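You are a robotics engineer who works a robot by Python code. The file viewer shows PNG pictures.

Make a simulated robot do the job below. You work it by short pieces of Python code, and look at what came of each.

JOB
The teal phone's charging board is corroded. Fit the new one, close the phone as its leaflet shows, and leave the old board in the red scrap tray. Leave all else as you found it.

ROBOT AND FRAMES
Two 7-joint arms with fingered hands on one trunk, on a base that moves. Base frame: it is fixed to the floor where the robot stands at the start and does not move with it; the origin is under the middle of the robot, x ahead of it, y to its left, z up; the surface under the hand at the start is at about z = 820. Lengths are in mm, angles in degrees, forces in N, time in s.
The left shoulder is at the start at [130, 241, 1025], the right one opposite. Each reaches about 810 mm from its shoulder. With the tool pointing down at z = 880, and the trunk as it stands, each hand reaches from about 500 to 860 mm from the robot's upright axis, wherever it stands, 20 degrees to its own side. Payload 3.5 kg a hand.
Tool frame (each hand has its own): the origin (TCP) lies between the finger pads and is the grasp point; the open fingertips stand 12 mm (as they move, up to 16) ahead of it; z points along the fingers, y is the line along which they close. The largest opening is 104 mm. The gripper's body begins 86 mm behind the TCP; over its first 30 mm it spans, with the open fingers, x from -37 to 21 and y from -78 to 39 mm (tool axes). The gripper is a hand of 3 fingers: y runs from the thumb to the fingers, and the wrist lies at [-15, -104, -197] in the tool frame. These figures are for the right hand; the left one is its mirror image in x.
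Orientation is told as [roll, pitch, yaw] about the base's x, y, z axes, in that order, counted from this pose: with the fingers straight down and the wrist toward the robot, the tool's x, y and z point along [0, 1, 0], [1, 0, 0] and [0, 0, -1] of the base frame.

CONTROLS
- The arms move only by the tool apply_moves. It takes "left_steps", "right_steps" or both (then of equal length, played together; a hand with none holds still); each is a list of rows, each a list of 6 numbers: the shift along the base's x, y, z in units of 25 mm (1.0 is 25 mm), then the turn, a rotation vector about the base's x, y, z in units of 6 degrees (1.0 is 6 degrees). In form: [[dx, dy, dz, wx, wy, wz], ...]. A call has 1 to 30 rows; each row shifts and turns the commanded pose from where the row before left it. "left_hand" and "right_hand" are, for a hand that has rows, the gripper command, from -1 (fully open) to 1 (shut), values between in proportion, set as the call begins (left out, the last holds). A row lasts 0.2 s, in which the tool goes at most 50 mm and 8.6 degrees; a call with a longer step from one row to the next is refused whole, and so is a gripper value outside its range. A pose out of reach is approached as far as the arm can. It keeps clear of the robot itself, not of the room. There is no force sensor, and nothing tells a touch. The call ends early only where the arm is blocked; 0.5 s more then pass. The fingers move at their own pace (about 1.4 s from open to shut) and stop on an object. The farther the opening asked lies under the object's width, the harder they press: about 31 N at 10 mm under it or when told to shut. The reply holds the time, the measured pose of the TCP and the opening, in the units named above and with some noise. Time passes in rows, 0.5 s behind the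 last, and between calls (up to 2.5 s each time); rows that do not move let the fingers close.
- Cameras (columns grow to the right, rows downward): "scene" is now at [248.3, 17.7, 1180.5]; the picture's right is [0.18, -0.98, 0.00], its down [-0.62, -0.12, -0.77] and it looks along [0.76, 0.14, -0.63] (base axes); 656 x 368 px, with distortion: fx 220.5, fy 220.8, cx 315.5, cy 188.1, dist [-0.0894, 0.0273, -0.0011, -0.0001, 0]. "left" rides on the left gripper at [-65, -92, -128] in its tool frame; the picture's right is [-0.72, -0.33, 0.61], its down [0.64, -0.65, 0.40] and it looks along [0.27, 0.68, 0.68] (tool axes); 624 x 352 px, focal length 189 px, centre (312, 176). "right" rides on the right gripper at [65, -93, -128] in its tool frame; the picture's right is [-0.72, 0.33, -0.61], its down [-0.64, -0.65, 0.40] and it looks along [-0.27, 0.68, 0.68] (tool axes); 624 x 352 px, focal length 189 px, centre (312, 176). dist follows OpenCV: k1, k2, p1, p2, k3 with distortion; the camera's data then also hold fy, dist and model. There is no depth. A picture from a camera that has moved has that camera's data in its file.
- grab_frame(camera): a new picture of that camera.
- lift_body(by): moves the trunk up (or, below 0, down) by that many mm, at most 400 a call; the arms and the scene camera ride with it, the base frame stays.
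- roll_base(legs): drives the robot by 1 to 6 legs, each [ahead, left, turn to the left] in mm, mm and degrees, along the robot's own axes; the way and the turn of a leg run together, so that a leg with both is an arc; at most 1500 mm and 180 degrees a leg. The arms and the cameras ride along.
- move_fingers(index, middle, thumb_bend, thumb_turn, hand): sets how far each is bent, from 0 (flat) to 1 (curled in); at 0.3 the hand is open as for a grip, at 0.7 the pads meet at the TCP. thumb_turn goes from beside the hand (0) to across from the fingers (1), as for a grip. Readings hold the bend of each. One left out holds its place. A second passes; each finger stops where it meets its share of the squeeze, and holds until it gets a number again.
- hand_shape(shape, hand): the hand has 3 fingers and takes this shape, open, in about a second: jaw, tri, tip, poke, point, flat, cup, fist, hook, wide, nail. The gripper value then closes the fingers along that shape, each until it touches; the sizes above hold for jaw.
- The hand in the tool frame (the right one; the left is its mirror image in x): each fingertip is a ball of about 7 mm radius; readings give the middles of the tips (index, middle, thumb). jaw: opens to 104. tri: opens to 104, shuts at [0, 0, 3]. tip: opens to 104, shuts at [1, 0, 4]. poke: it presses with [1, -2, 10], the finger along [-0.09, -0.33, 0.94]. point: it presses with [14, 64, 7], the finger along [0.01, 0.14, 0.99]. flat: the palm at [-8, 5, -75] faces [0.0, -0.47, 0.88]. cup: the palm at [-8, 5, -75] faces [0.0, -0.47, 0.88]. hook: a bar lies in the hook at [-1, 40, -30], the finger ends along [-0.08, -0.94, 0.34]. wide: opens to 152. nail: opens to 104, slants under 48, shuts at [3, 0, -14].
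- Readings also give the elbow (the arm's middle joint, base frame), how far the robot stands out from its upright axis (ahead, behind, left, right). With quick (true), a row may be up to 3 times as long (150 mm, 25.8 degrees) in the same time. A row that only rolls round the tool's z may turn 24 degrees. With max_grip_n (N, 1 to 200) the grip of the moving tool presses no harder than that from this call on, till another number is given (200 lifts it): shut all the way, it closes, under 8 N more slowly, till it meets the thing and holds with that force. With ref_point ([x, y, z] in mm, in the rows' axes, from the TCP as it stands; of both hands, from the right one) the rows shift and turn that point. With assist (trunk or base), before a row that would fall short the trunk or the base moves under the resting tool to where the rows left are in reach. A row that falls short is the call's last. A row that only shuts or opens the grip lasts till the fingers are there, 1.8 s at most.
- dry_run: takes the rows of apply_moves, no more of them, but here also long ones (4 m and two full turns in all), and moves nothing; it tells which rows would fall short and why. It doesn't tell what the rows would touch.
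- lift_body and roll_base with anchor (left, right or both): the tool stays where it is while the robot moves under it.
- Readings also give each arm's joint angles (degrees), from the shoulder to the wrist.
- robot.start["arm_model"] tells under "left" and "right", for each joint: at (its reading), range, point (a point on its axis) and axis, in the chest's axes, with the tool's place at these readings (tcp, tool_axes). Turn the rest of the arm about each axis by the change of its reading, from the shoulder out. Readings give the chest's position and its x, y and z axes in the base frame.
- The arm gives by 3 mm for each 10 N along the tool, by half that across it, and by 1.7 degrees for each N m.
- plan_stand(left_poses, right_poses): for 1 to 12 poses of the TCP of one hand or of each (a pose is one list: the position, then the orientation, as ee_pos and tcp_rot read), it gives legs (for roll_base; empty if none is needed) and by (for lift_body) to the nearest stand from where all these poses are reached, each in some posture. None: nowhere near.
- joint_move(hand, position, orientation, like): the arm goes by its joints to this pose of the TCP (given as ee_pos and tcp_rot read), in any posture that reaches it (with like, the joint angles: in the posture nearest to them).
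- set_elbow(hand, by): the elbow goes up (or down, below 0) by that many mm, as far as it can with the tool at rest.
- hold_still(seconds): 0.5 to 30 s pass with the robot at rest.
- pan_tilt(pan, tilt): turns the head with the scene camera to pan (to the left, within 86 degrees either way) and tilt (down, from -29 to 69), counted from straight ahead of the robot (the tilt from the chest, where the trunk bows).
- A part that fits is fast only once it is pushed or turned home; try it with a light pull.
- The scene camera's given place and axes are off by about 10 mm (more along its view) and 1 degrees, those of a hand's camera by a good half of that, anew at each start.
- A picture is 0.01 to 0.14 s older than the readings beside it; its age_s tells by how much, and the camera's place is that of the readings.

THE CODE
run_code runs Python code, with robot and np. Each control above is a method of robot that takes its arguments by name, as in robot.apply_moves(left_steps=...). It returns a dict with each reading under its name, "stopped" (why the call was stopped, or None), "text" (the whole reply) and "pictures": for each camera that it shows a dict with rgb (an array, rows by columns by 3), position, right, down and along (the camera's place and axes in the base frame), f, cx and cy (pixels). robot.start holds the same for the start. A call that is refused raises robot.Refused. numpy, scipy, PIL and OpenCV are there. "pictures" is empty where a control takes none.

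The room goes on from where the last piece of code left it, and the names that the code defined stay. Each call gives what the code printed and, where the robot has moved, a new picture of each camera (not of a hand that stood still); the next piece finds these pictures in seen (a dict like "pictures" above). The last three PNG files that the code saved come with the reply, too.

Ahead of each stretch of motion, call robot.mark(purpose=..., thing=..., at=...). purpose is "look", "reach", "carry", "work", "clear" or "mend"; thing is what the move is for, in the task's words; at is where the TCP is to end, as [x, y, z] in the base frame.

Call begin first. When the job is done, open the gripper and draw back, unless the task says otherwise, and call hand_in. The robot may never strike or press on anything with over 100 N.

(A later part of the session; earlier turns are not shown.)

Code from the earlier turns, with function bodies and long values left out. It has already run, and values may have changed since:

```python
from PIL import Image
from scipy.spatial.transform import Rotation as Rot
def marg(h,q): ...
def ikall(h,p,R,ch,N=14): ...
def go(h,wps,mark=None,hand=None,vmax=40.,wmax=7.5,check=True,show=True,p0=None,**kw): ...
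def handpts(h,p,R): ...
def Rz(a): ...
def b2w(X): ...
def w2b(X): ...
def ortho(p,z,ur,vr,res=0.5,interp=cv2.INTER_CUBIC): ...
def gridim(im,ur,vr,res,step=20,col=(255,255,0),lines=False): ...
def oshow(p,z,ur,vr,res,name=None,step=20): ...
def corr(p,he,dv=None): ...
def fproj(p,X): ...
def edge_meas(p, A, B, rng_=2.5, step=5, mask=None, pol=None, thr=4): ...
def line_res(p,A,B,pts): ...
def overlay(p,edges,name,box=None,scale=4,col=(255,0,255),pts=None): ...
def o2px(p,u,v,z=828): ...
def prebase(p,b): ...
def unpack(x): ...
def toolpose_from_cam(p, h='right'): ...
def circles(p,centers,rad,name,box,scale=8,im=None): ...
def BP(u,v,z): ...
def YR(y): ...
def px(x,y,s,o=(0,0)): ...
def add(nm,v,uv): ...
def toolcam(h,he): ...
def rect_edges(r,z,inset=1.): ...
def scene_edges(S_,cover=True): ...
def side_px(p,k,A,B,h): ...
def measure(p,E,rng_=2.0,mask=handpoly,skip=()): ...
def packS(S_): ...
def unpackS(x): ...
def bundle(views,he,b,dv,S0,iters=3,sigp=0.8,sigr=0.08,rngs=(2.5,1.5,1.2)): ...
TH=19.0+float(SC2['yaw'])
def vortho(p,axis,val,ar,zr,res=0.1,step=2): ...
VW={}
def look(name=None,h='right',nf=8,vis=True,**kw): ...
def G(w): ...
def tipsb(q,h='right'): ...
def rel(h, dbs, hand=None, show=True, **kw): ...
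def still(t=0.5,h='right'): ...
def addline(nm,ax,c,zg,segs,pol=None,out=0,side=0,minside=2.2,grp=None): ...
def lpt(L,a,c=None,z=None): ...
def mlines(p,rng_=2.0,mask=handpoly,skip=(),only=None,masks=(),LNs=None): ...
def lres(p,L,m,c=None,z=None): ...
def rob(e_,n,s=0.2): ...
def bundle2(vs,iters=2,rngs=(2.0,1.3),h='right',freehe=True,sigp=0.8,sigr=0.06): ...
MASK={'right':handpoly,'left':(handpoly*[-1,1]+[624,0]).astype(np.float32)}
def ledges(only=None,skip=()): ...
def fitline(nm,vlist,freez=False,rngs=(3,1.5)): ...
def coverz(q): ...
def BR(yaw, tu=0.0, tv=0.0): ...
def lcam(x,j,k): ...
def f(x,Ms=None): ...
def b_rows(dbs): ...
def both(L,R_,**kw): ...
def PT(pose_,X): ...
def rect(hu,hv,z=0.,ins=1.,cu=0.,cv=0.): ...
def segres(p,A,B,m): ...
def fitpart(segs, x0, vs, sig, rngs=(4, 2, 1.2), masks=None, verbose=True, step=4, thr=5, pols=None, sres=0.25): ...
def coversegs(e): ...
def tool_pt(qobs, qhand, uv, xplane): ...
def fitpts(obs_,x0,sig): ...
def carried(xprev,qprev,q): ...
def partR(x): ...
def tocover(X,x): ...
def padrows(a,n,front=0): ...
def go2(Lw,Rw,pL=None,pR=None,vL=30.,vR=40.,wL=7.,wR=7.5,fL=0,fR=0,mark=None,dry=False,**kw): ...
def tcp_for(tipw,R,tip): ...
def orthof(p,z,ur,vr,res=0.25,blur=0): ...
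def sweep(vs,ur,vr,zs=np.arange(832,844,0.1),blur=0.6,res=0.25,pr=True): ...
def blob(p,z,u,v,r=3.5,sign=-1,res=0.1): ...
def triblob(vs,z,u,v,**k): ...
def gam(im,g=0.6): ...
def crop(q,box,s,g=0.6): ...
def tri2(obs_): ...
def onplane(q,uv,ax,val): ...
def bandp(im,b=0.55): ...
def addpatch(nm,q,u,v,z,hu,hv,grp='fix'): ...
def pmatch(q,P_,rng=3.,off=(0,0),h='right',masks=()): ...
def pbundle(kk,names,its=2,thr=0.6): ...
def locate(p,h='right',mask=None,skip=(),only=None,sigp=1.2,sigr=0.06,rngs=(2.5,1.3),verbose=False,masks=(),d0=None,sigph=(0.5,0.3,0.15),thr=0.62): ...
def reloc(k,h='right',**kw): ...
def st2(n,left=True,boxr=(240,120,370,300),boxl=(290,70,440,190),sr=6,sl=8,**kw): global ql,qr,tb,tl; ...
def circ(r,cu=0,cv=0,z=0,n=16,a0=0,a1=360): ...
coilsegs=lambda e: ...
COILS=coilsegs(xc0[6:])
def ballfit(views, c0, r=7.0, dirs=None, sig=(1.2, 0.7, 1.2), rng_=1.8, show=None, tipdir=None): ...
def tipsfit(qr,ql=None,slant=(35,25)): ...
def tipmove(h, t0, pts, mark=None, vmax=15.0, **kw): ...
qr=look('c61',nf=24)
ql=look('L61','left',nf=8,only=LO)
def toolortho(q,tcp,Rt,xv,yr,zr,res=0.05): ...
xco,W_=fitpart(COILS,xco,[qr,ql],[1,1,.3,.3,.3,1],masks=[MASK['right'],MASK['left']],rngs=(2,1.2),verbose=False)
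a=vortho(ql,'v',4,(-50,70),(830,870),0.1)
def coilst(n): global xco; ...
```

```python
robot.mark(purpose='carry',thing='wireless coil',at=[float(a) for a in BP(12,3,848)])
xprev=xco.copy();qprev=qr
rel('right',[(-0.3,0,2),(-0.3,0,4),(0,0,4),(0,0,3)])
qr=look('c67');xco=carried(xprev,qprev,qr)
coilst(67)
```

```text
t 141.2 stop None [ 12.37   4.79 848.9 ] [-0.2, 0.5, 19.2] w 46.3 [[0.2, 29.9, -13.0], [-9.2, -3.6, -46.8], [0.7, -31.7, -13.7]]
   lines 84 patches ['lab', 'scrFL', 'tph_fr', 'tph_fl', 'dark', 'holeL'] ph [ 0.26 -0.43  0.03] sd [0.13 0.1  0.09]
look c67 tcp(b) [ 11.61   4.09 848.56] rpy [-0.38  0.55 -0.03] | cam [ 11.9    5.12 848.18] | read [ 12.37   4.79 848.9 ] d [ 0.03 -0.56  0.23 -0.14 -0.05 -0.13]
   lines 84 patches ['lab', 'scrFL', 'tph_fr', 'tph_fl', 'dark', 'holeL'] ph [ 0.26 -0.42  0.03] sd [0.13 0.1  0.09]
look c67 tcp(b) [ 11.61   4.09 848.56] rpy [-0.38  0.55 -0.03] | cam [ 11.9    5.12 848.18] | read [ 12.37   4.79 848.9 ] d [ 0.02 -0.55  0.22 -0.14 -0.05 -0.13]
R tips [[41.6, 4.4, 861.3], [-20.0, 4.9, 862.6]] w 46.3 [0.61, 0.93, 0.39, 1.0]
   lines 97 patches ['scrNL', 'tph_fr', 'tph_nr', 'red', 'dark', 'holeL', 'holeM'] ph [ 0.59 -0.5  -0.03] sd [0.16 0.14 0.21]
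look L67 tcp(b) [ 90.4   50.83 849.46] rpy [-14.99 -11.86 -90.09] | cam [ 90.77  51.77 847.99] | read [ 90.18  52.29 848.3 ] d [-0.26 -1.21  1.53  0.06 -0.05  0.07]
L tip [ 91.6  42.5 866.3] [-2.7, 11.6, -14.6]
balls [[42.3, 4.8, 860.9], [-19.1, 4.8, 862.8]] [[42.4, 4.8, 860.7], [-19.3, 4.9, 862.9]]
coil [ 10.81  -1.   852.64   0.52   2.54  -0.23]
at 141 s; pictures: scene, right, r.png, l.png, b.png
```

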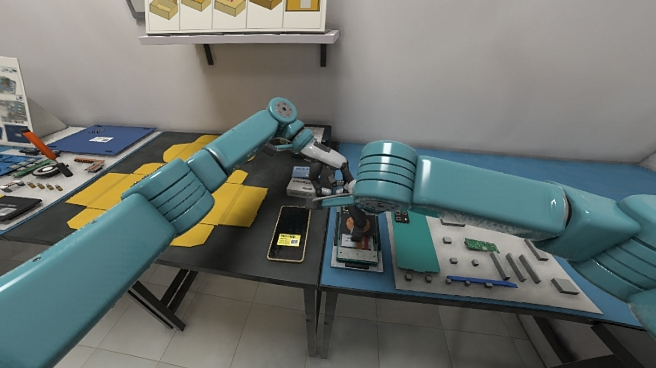

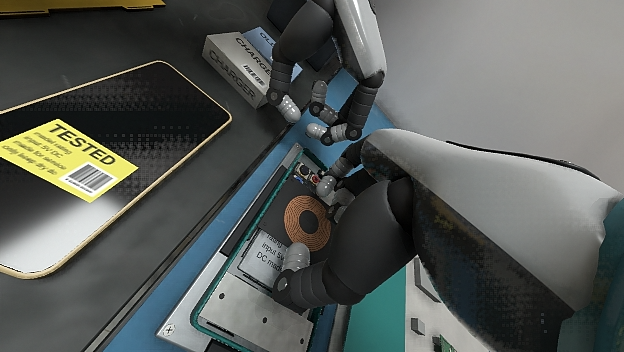

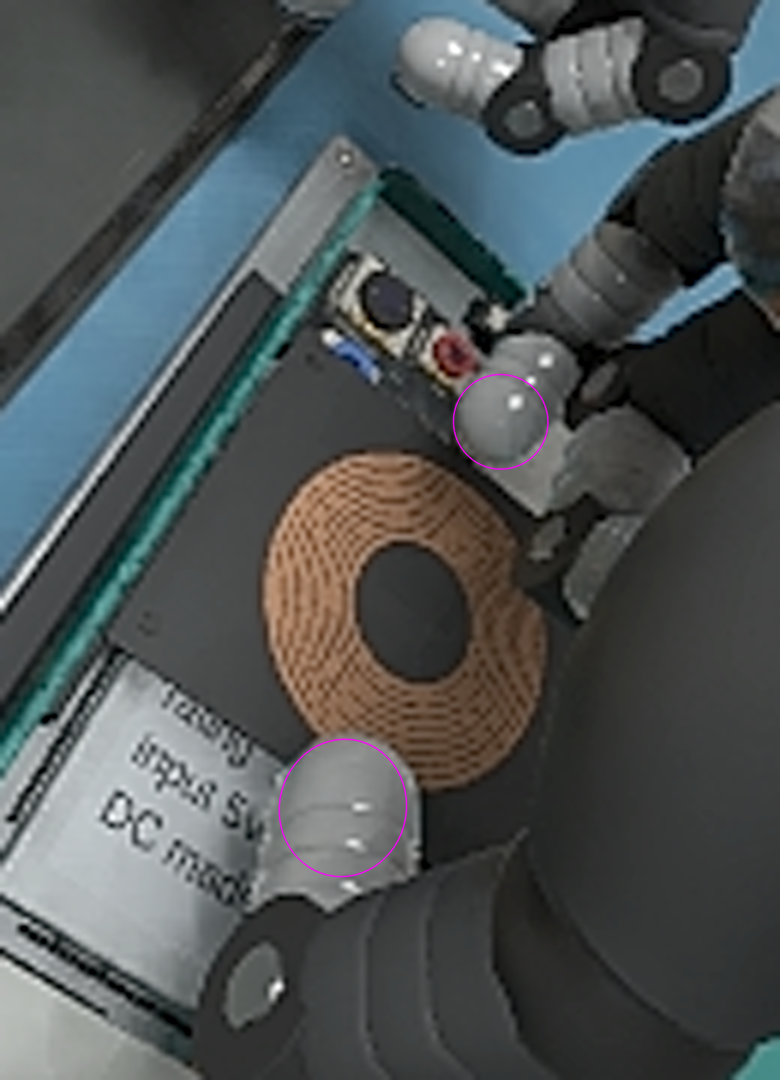

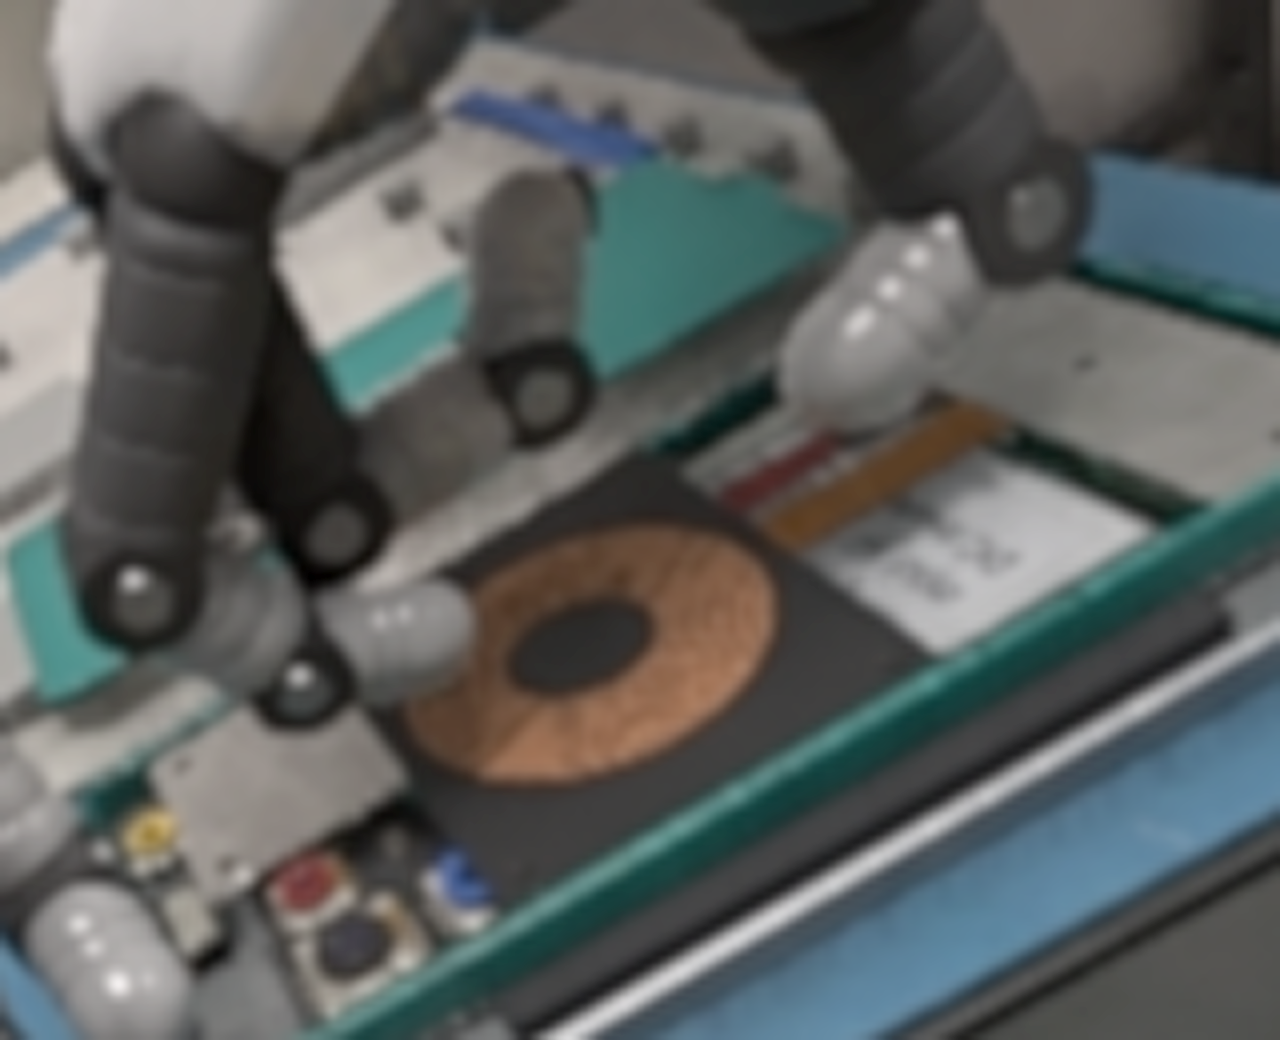

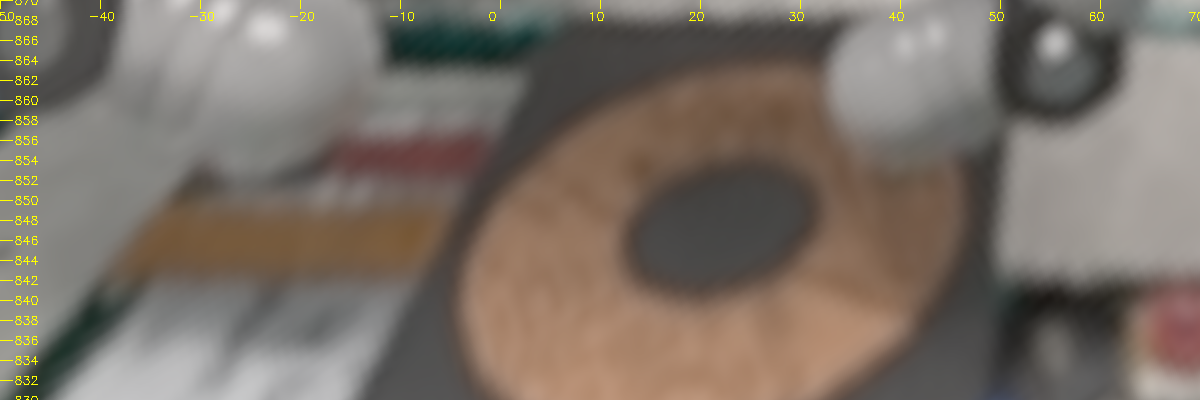

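```python
for init in ([20,-4,839,0,-1,0],[21,-4,839.5,0,-2,0]):
    xco,W_=fitpart(COILS,init,[qr,ql],[2,1,1.5,1.5,1.5,1],masks=[MASK['right'],MASK['left']],rngs=(4,2,1.2),verbose=False);print('coil',xco)
a=overlay(qr,W_,None,(240,130,380,290),5);b=overlay(ql,W_,None,(290,90,450,210),6);b=np.pad(b,((0,80),(0,0),(0,0)))
Image.fromarray(gam(np.hstack([a,b]))).save('a.png')
# close look at the grip just before the slip
q6,l6=VW['c66'],VW['L66']
i1=crop(l6,(325,140,365,185),14,0.6);i2=crop(l6,(380,100,420,145),14,0.6)
i3=crop(q6,(302,168,342,213),14,0.6);i4=crop(q6,(272,232,312,277),14,0.6)
Image.fromarray(np.vstack([np.hstack([i1,i2]),np.hstack([i3,i4])])).save('b.png')
```

```text
coil [ 19.98  -4.87 840.12  -3.    -1.27  -0.68]
coil [ 19.96  -4.92 840.1   -3.02  -1.36  -0.77]
at 141 s; pictures: a.png, b.png
```

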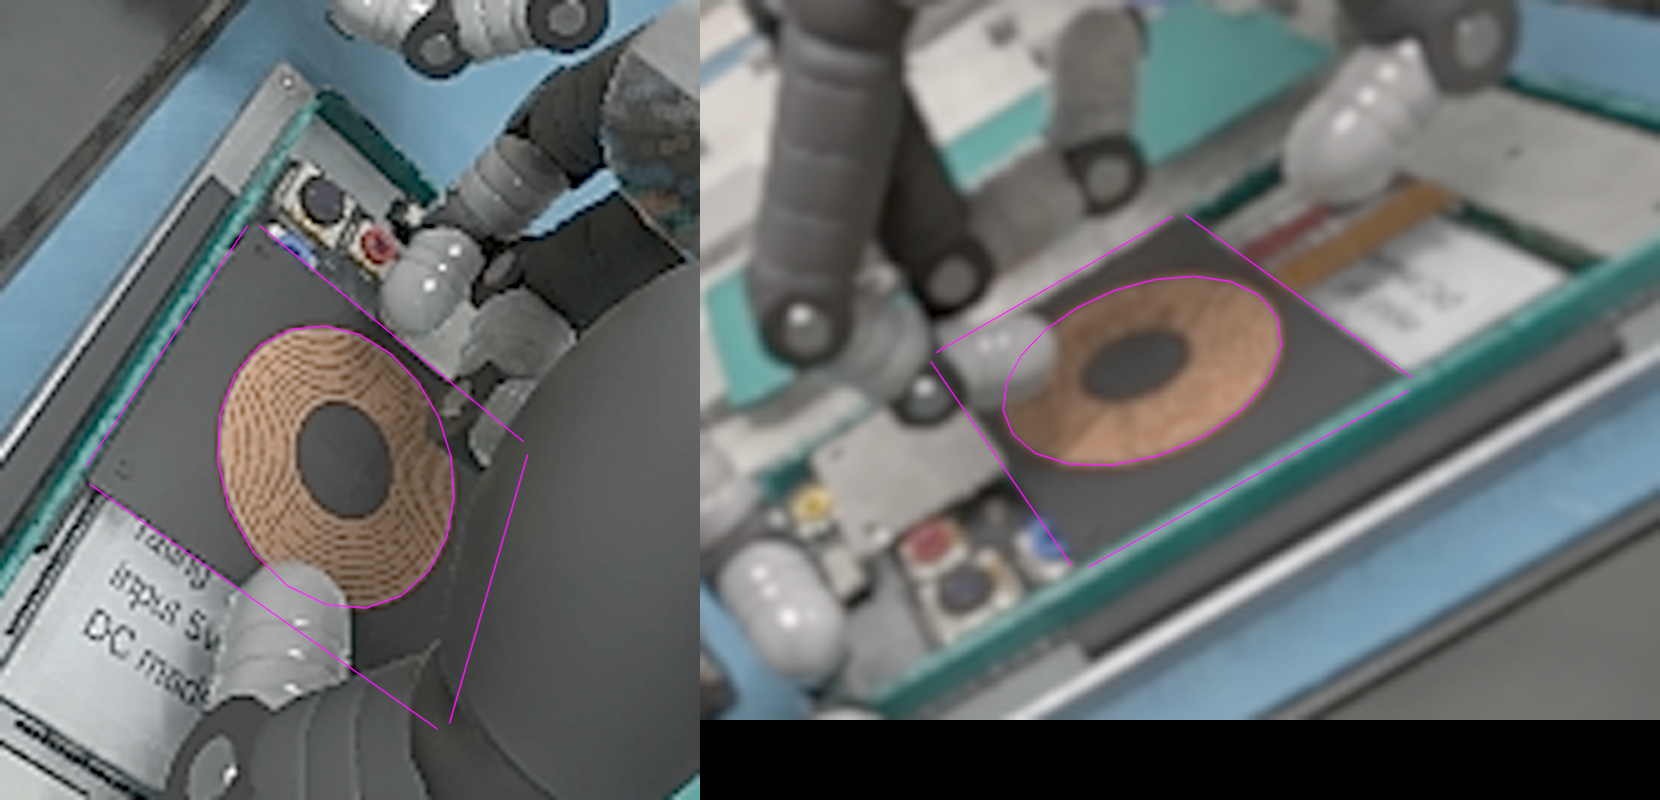

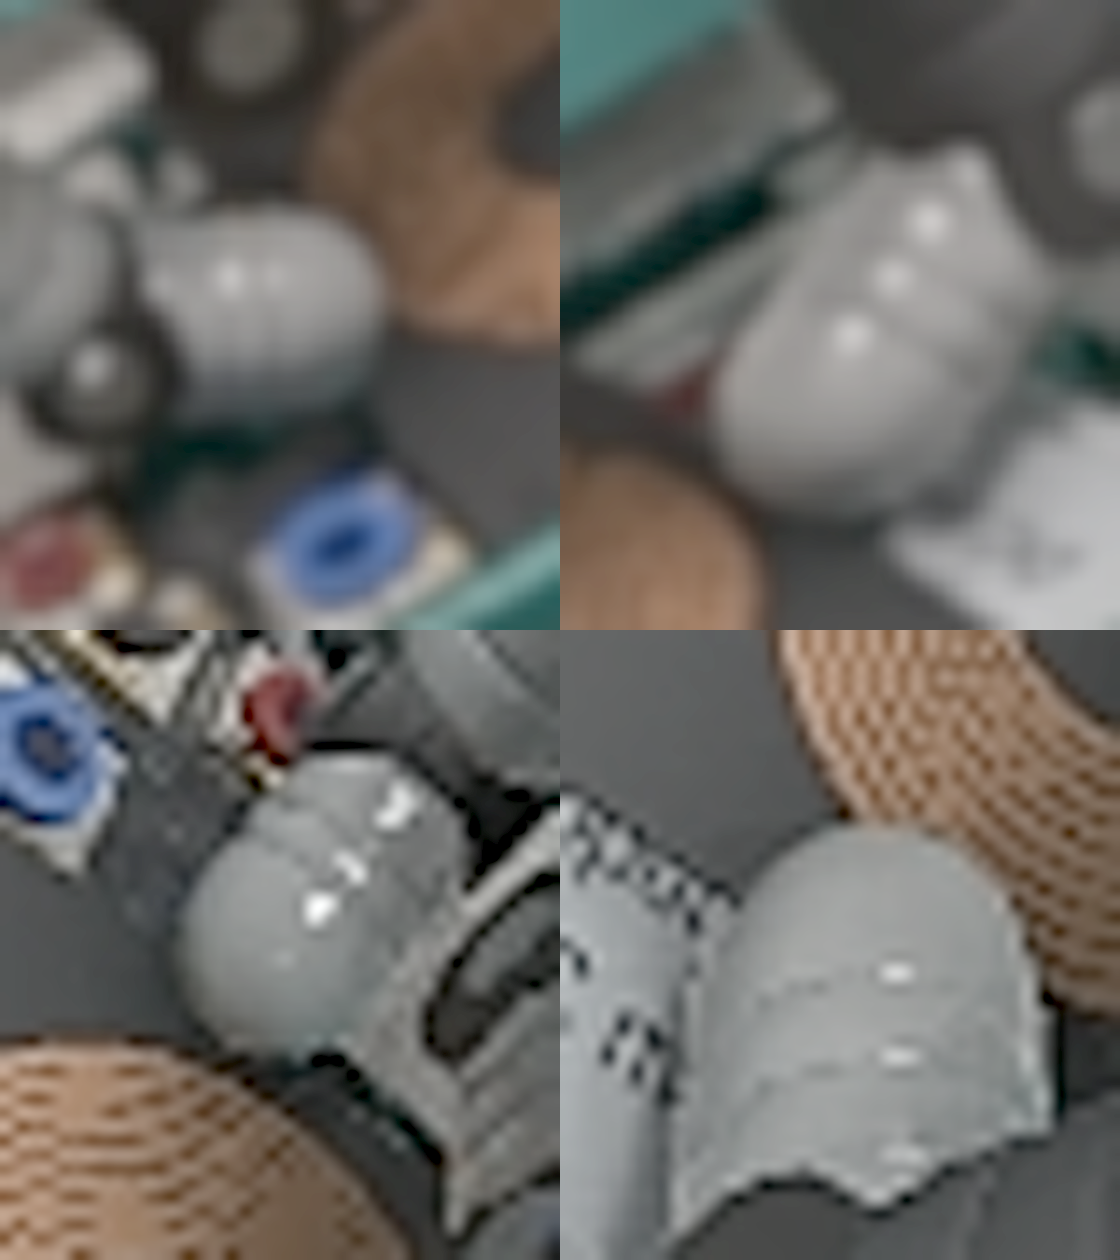

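```python
RN=BR(0,1.2,0)
go('right',[(BP(21,3.8,841),RN)],mark=('mend','wireless coil'),hand=G(54),vmax=4,p0=(qr['tcp'],qr['Rt']),show=False)
coilst(68)
```

```text
lines 77 patches ['scrFL', 'tph_fr', 'tph_fl', 'holeL'] ph [ 0.32 -0.5   0.02] sd [0.16 0.11 0.12]
look c68 tcp(b) [ 21.44   3.94 839.34] rpy [ 0.34 -1.16  0.06] | cam [ 21.59   4.36 839.54] | read [ 21.44   4.38 838.4 ] d [ 0.05 -0.28 -0.2  -0.06  0.02 -0.02]
R tips [[55.2, 4.2, 849.5], [-13.9, 3.6, 849.9]] w 54.4 [0.55, 0.93, 0.38, 1.0]
   lines 97 patches ['scrNL', 'tph_fr', 'tph_nr', 'red', 'dark', 'holeL', 'holeM'] ph [ 0.45 -0.54 -0.01] sd [0.16 0.14 0.22]
look L68 tcp(b) [ 90.38  50.77 849.4 ] rpy [-15.   -11.87 -90.09] | cam [ 90.81  51.65 847.88] | read [ 90.15  52.2  848.1 ] d [-0.36 -1.16  1.56  0.05 -0.05  0.08]
L tip [ 91.5  42.5 866.3] [-2.7, 11.6, -14.6]
balls [[54.2, 4.4, 850.0], [-13.9, 4.0, 849.6]] [[54.8, 4.1, 849.3], [-13.8, 3.9, 849.4]]
coil [ 19.81  -5.01 840.28  -2.83  -1.67  -1.04]
at 143 s; pictures: scene, right, r.png, l.png, b.png
```

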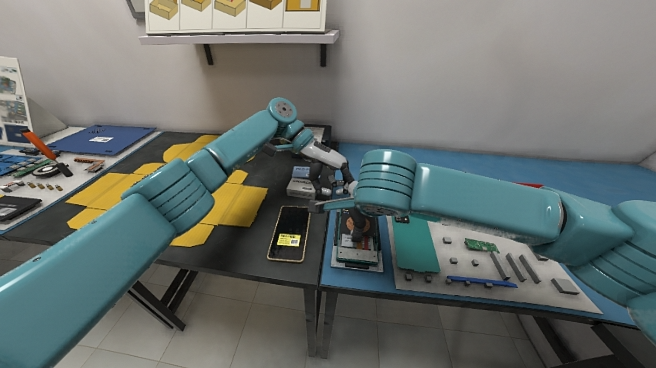

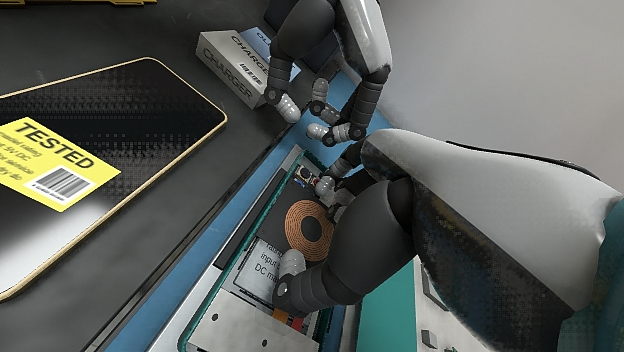

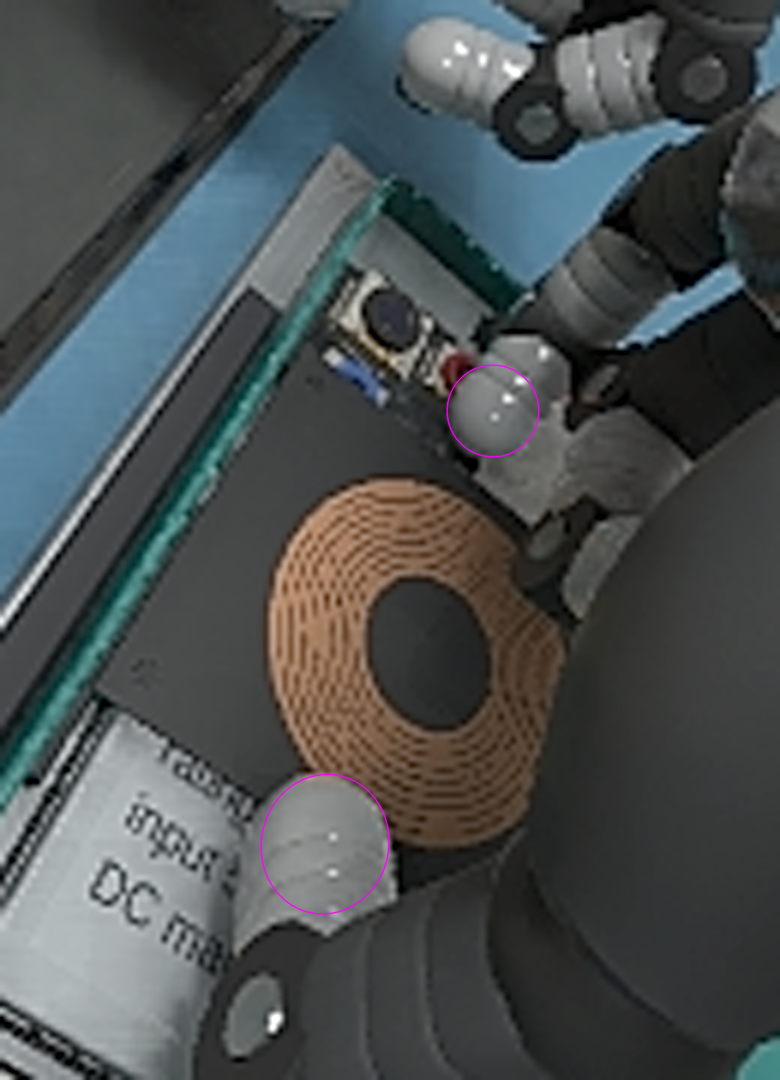

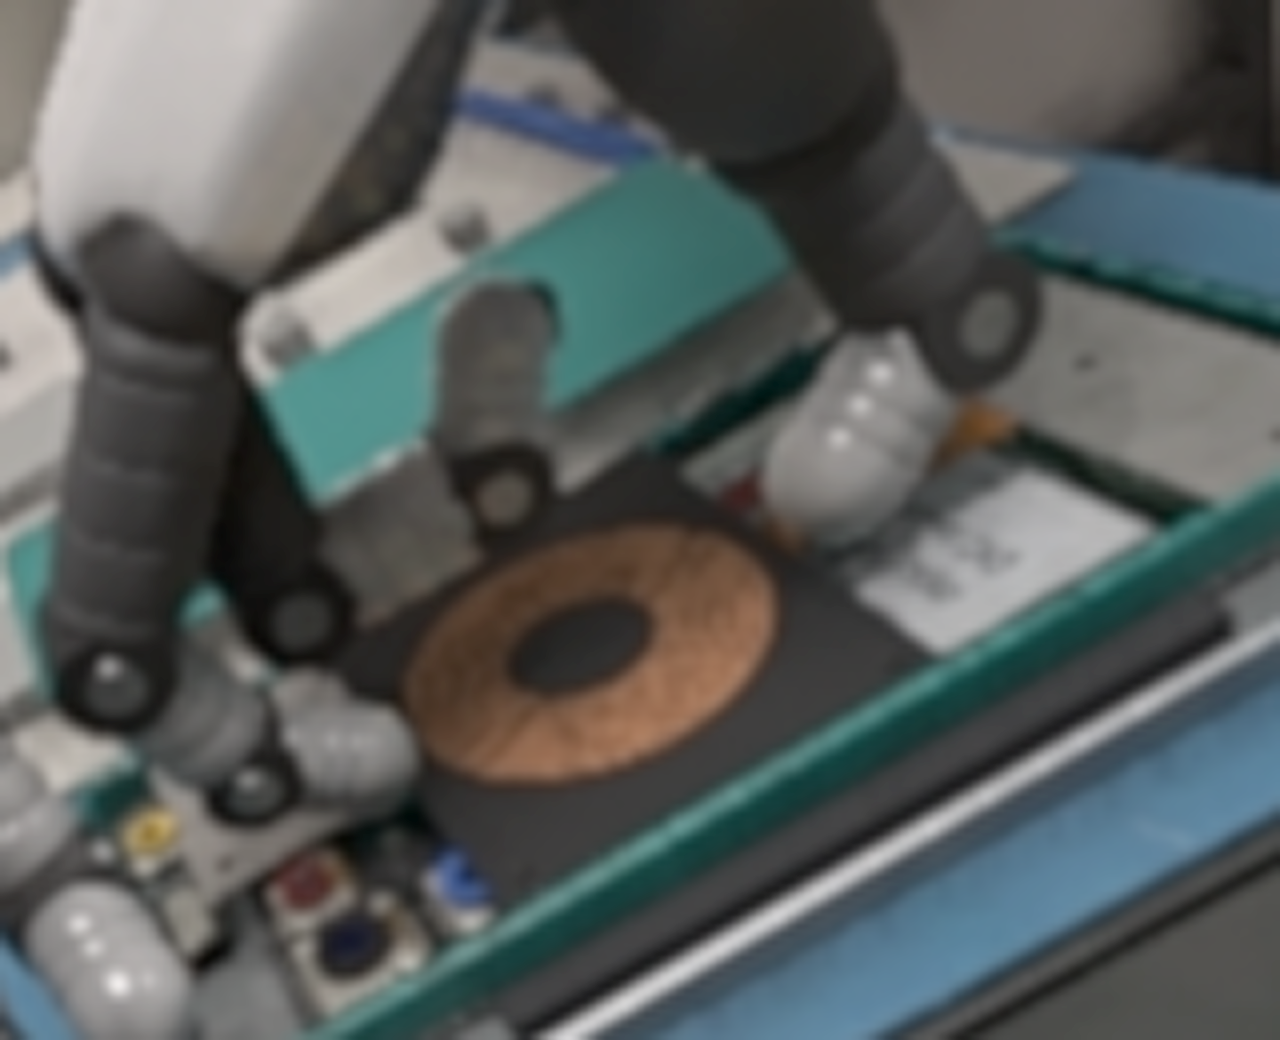

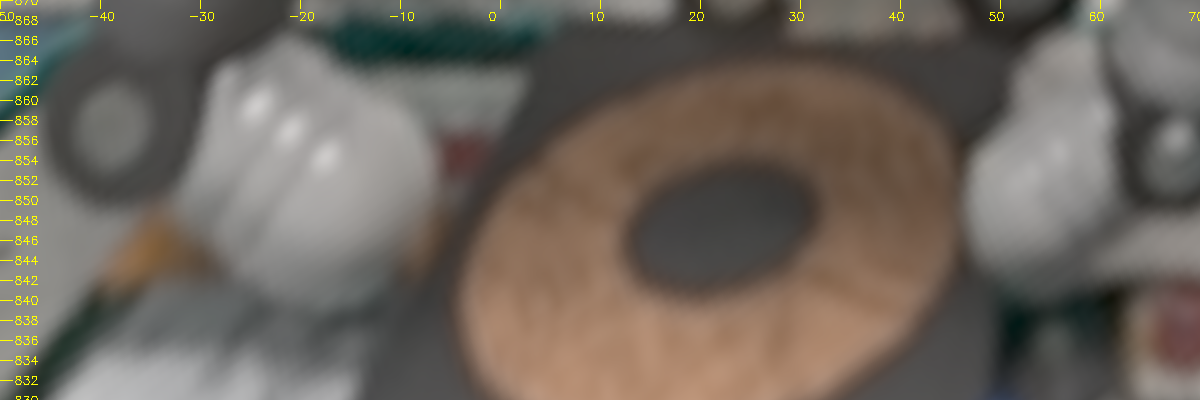

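```python
rel('right',[(-0.3,0,-2.4),(0,0,-2.2),(0,0,-1.6)])
robot.mark(purpose='work',thing='wireless coil',at=[float(a) for a in BP(21,4,835)])
rel('right',[(0,0,0),(0,0,0)],hand=G(47),max_grip_n=8)
coilst(69)
```

```text
t 143.3 stop None [ 22.08   2.88 834.6 ] [0.5, -1.1, 19.4] w 54.3 [[0.3, 34.0, -9.5], [-9.2, -3.6, -46.8], [-0.2, -35.1, -11.3]]
t 144.5 stop None [ 22.31   3.22 834.5 ] [0.5, -1.3, 19.4] w 53.1 [[0.1, 31.9, -9.9], [-9.0, -4.0, -53.9], [-0.1, -33.0, -10.7]]
   lines 80 patches ['scrFL', 'tph_fr', 'tph_fl', 'holeL'] ph [ 0.38 -0.51  0.02] sd [0.16 0.12 0.12]
look c69 tcp(b) [ 21.49   3.35 835.1 ] rpy [ 0.47 -1.17  0.09] | cam [ 20.99   4.6  833.77] | read [ 22.31   3.22 834.5 ] d [ 0.94 -0.7   1.29 -0.05 -0.01 -0.13]
R tips [[53.2, 3.4, 845.6], [-11.7, 3.1, 845.1]] w 53.1 [0.57, 0.97, 0.38, 1.0]
   lines 94 patches ['scrNL', 'tph_fr', 'tph_nr', 'dark', 'holeL', 'holeM'] ph [ 0.71 -0.48 -0.03] sd [0.16 0.15 0.23]
look L69 tcp(b) [ 90.09  50.68 849.47] rpy [-15.02 -11.86 -90.07] | cam [ 90.48  51.55 848.09] | read [ 89.9   52.07 848.3 ] d [-0.29 -1.17  1.45  0.05 -0.01  0.1 ]
L tip [ 91.3  42.4 866.3] [-2.7, 11.6, -14.6]
balls [[51.8, 3.5, 846.5], [-11.7, 3.2, 846.0]] [[52.6, 3.2, 845.7], [-11.5, 3.1, 845.3]]
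coil [ 19.85  -4.7  840.36  -2.59  -1.87  -1.24]
at 145 s; pictures: scene, right, r.png, l.png, b.png
```

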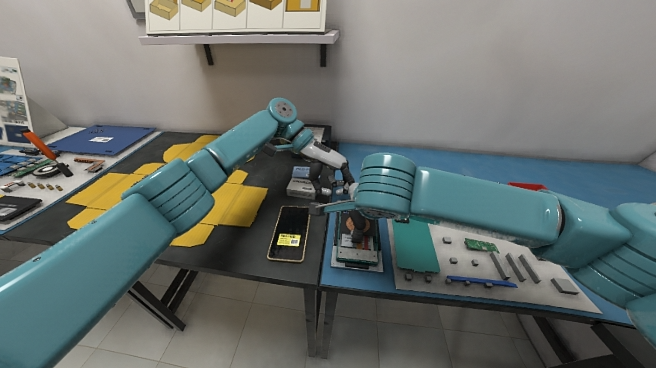

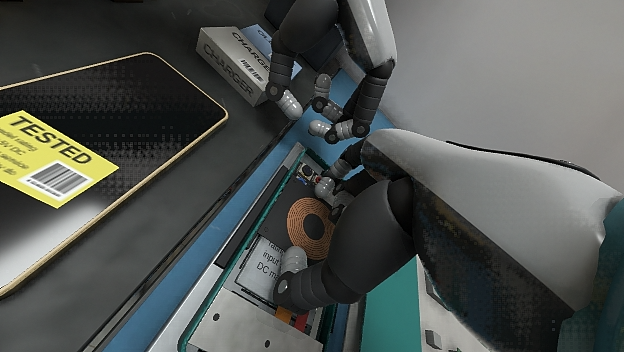

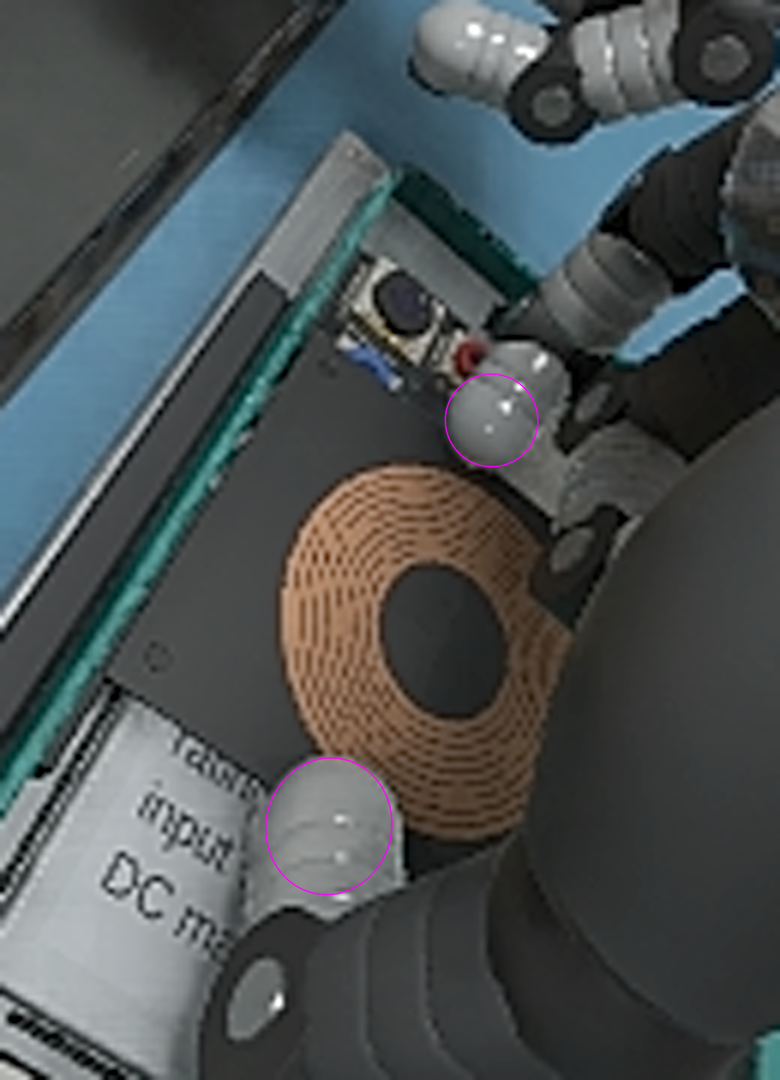

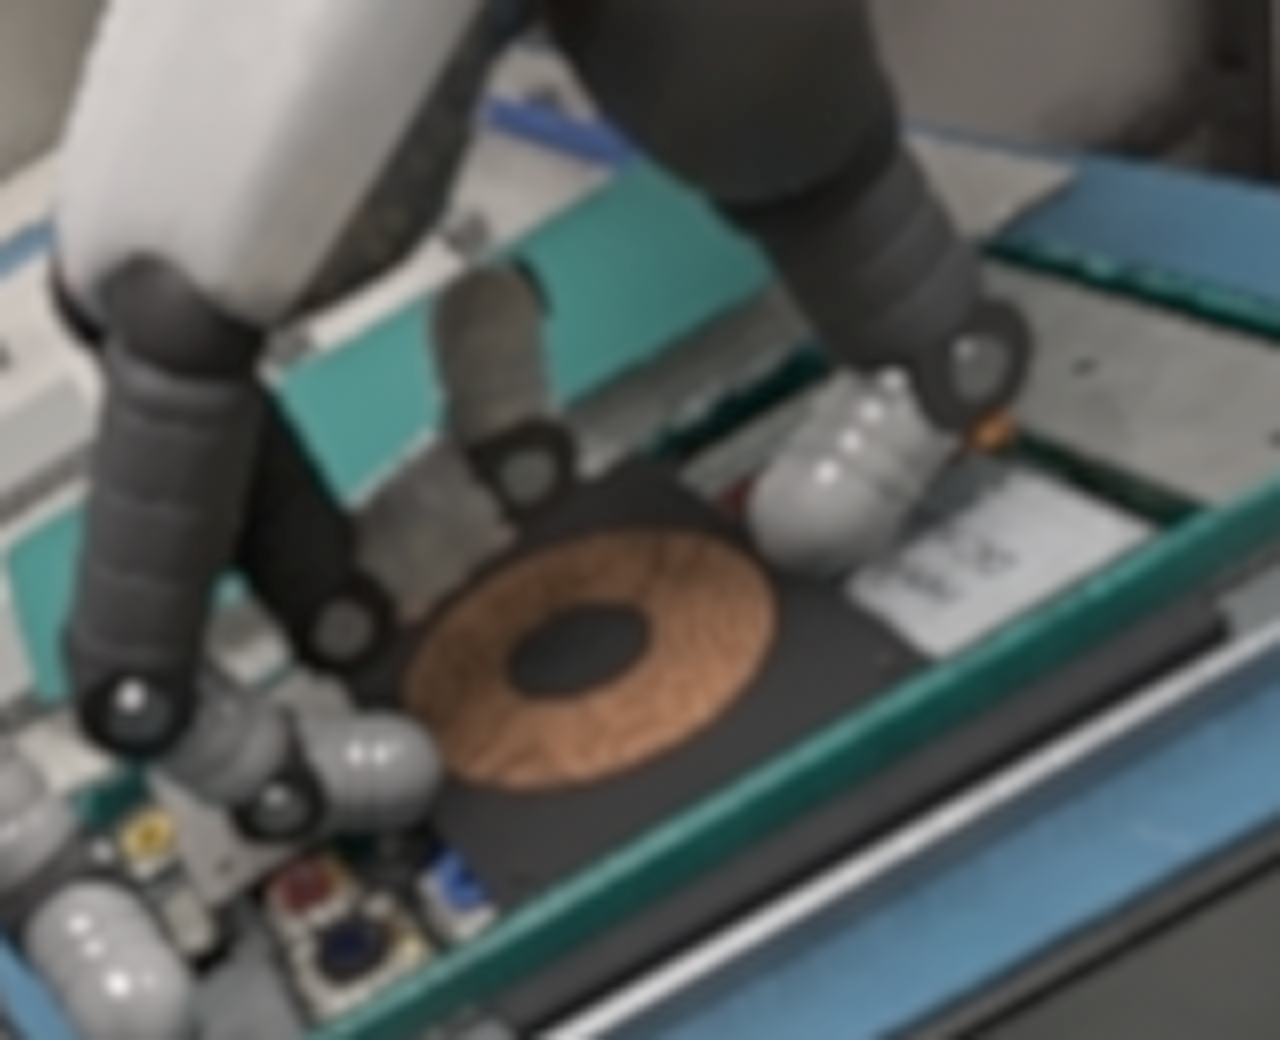

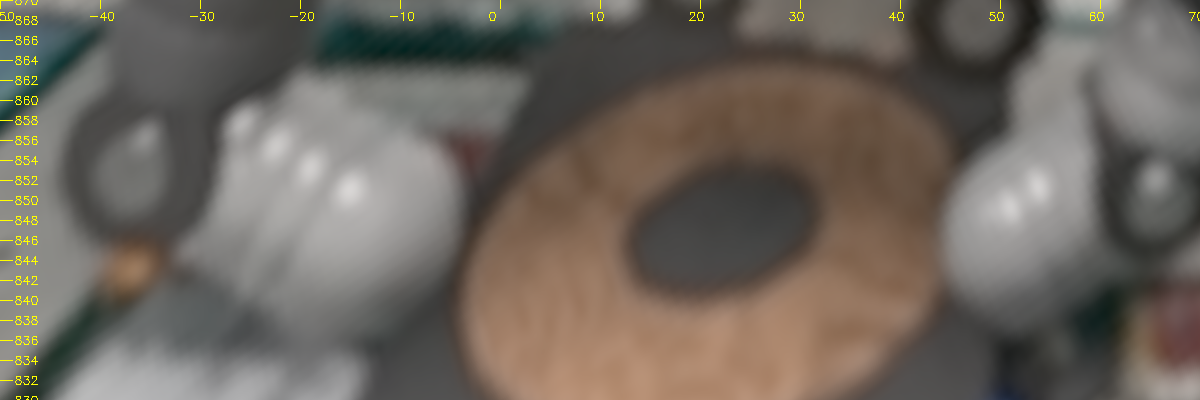

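```python
robot.mark(purpose='carry',thing='wireless coil',at=[float(a) for a in BP(21,3,843)])
xprev=xco.copy();qprev=qr
rel('right',[(0,0,1.2),(0,0,2.3),(0,0,3.5),(0,0,2)],hand=G(47),max_grip_n=3)
qr=look('c70');xco=carried(xprev,qprev,qr)
coilst(70)
```

```text
t 145.6 stop None [ 21.56   3.8  841.8 ] [0.5, -1.1, 19.3] w 53.2 [[0.1, 31.9, -9.9], [-8.4, -3.1, -55.0], [-0.1, -33.0, -10.7]]
   lines 81 patches ['scrFL', 'tph_fr', 'tph_fl', 'dark', 'holeL'] ph [ 0.35 -0.44  0.05] sd [0.16 0.11 0.12]
look c70 tcp(b) [ 22.3    3.41 842.07] rpy [ 0.39 -1.11  0.04] | cam [ 21.83   5.11 842.39] | read [ 21.56   3.8  841.8 ] d [ 1.07 -1.15 -0.32 -0.03  0.   -0.14]
   lines 81 patches ['scrFL', 'tph_fr', 'tph_fl', 'dark', 'holeL'] ph [ 0.35 -0.44  0.06] sd [0.16 0.11 0.12]
look c70 tcp(b) [ 22.3    3.41 842.08] rpy [ 0.39 -1.11  0.04] | cam [ 21.83   5.11 842.39] | read [ 21.56   3.8  841.8 ] d [ 1.07 -1.15 -0.32 -0.03  0.   -0.14]
R tips [[54.0, 3.5, 852.6], [-10.9, 3.2, 852.1]] w 53.2 [0.57, 0.98, 0.38, 1.0]
   lines 95 patches ['scrNL', 'tph_fr', 'tph_nr', 'red', 'dark', 'holeL', 'holeM'] ph [ 0.52 -0.58 -0.  ] sd [0.16 0.14 0.22]
look L70 tcp(b) [ 90.46  50.85 849.56] rpy [-15.   -11.86 -90.08] | cam [ 90.85  51.74 848.09] | read [ 90.18  52.29 848.3 ] d [-0.34 -1.19  1.52  0.06 -0.05  0.09]
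L tip [ 91.6  42.5 866.4] [-2.7, 11.6, -14.6]
balls [[53.2, 3.3, 852.9], [-10.9, 3.3, 853.0]] [[53.5, 3.3, 852.5], [-10.7, 3.1, 852.7]]
coil [ 21.31  -5.11 847.33  -4.52  -0.58  -1.08]
at 146 s; pictures: scene, right, r.png, l.png, b.png
```

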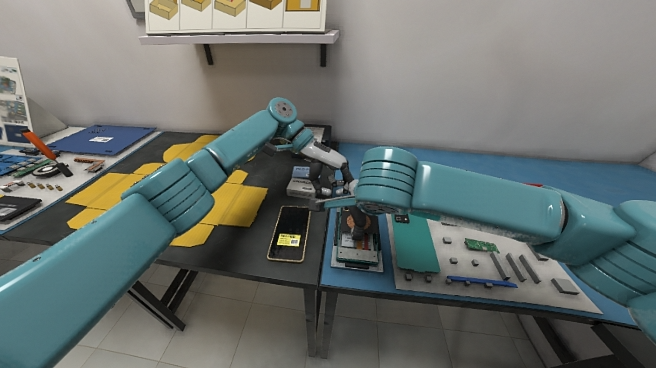

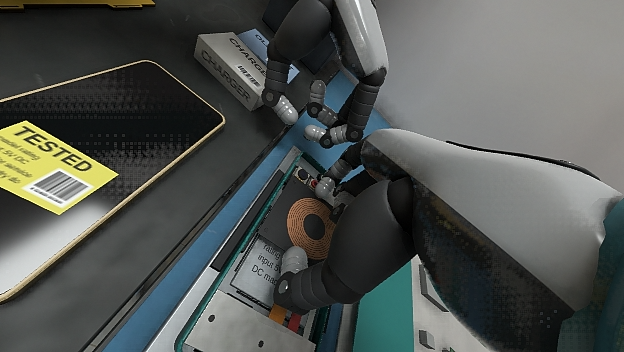

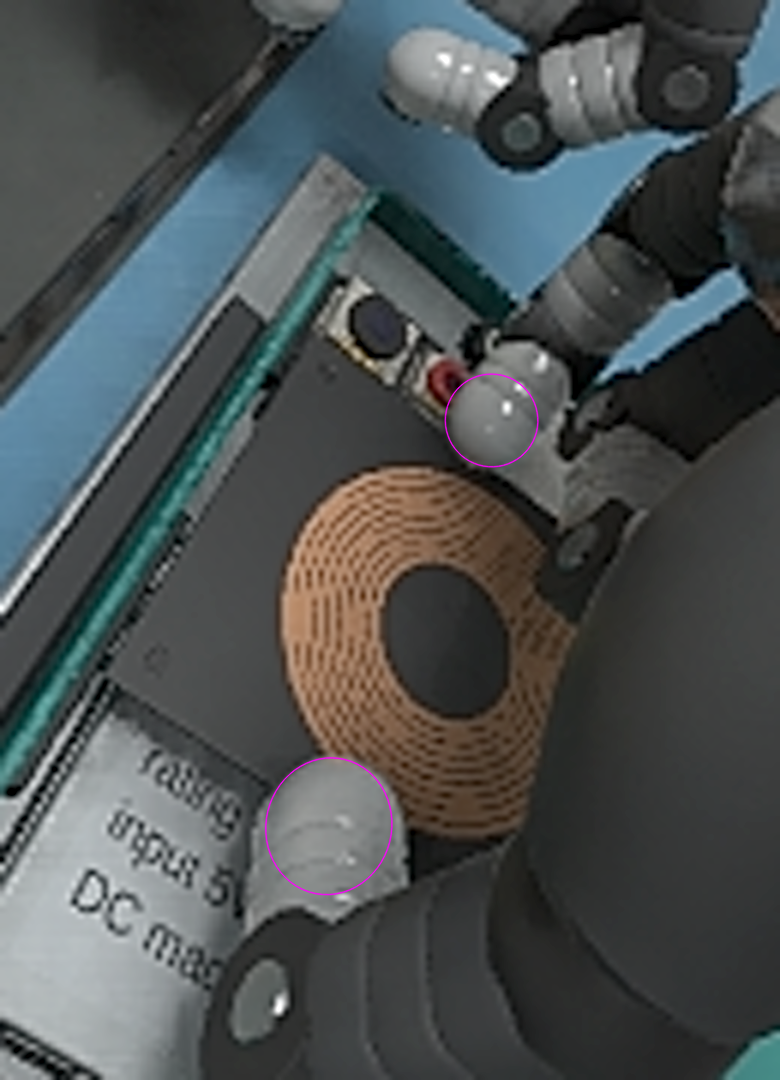

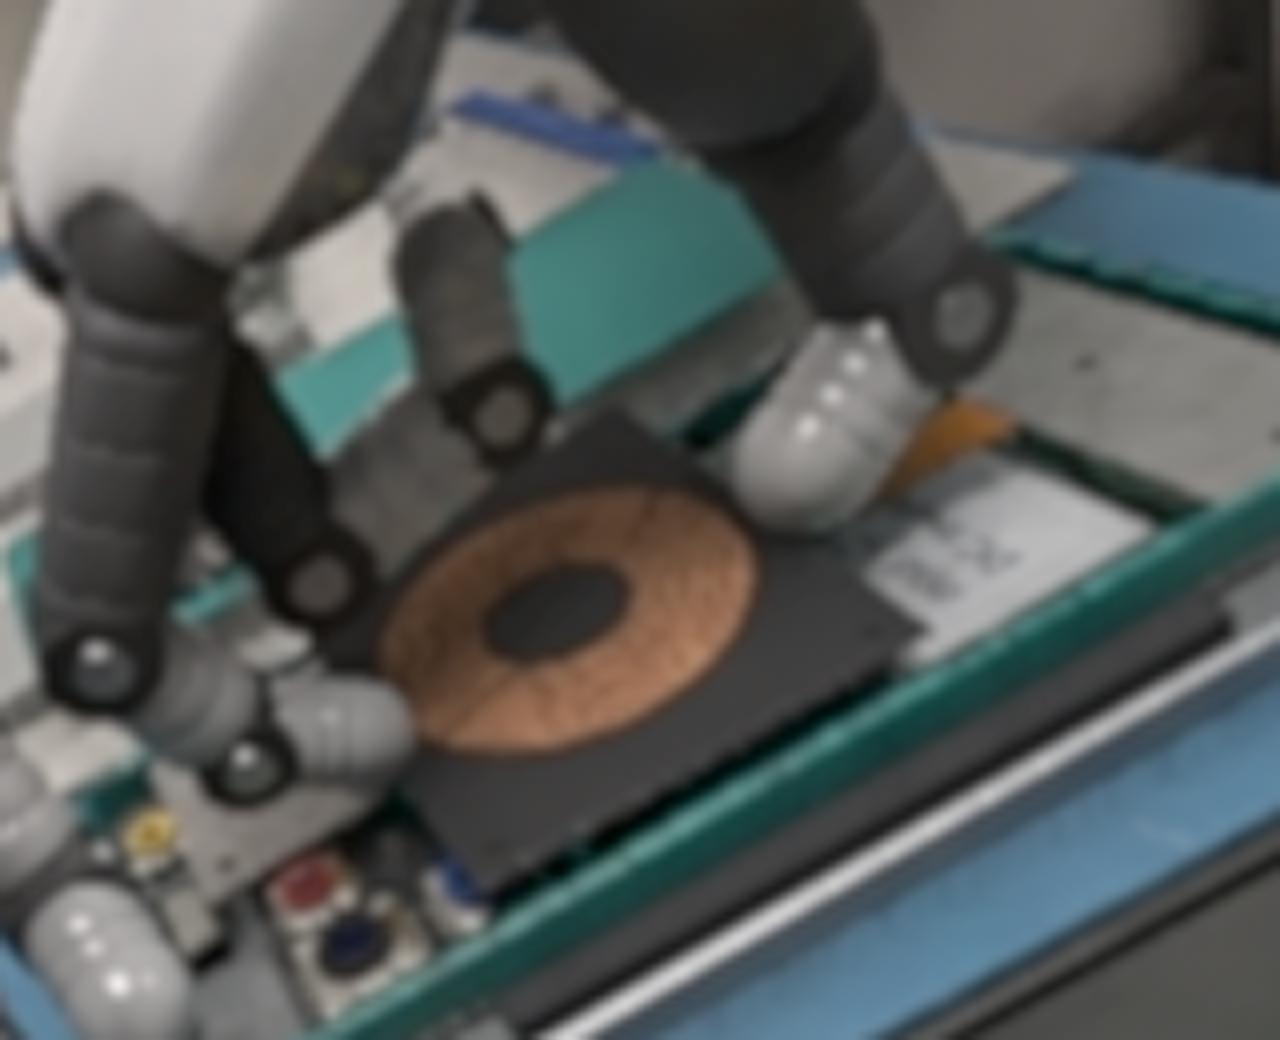

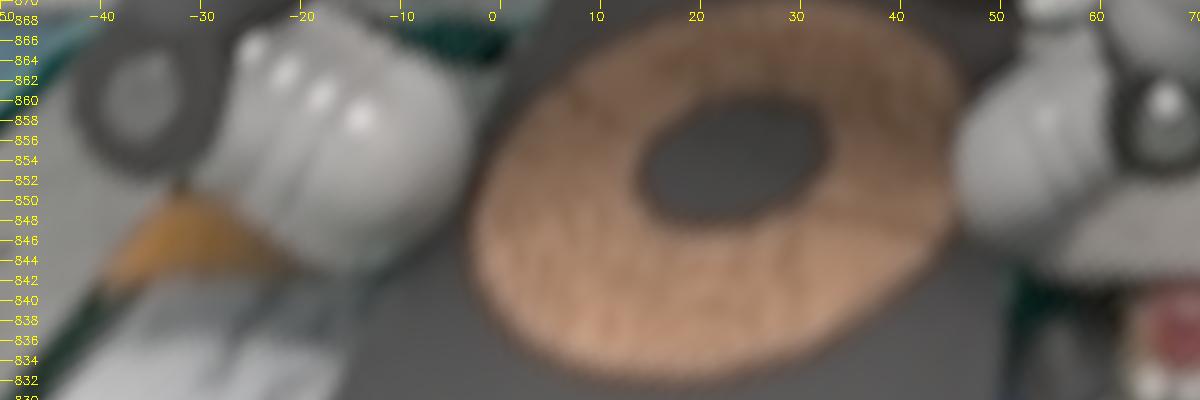

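```python
RC=Rz(TH)@Rot.from_euler('xyz',[3.3,0.5,1],degrees=True).as_matrix()@Rz(-TH)@qr['Rt']
xprev=xco.copy();qprev=qr
go('right',[(BP(30,-30,846),qr['Rt']),(BP(74,-205,843),RC),(BP(77.5,-217.5,837),RC),(BP(77.5,-217.5,831),RC)],mark=('carry','wireless coil'),vmax=24,p0=(qr['tcp'],qr['Rt']))
qr=look('c71',skip=('C',));xco=carried(xprev,qprev,qr);print(xco)
xco,W_=fitpart(COILS,xco,[qr],[1.5,1.5,1,1.5,1.5,1],masks=[MASK['right']],rngs=(3,2,1.2),verbose=False);print('coil',xco)
overlay(qr,W_,'r.png',(200,110,400,330),5);
```

```text
t 148.3 stopped None
  left [717.9, 249.1, 848.2] [-15.0, -12.0, -70.8] w 10.4 nail q [97.7, 8.1, -60.3, 34.0, 111.1, -87.9, -60.4]
  right [793.8, -10.1, 831.4] [3.4, -0.7, 20.5] w 52.6 nail q [98.3, 52.9, -78.1, 104.6, 58.8, -68.3, 52.5]
   lines 109 patches [] ph [ 0.5  -0.15  0.  ] sd [0.12 0.1  0.1 ]
look c71 tcp(b) [  77.05 -218.3   831.65] rpy [ 3.6  -0.68  1.31] | cam [  76.27 -218.34  831.85] | read [  76.38 -217.44  831.4 ] d [ 0.79 -0.24 -0.08  0.12  0.05  0.16]
[  76.31 -227.13  836.42   -1.31   -0.09    0.21]
coil [  77.59 -227.57  835.56   -2.64   -1.23    0.58]
at 148 s; pictures: scene, right, r.png
```

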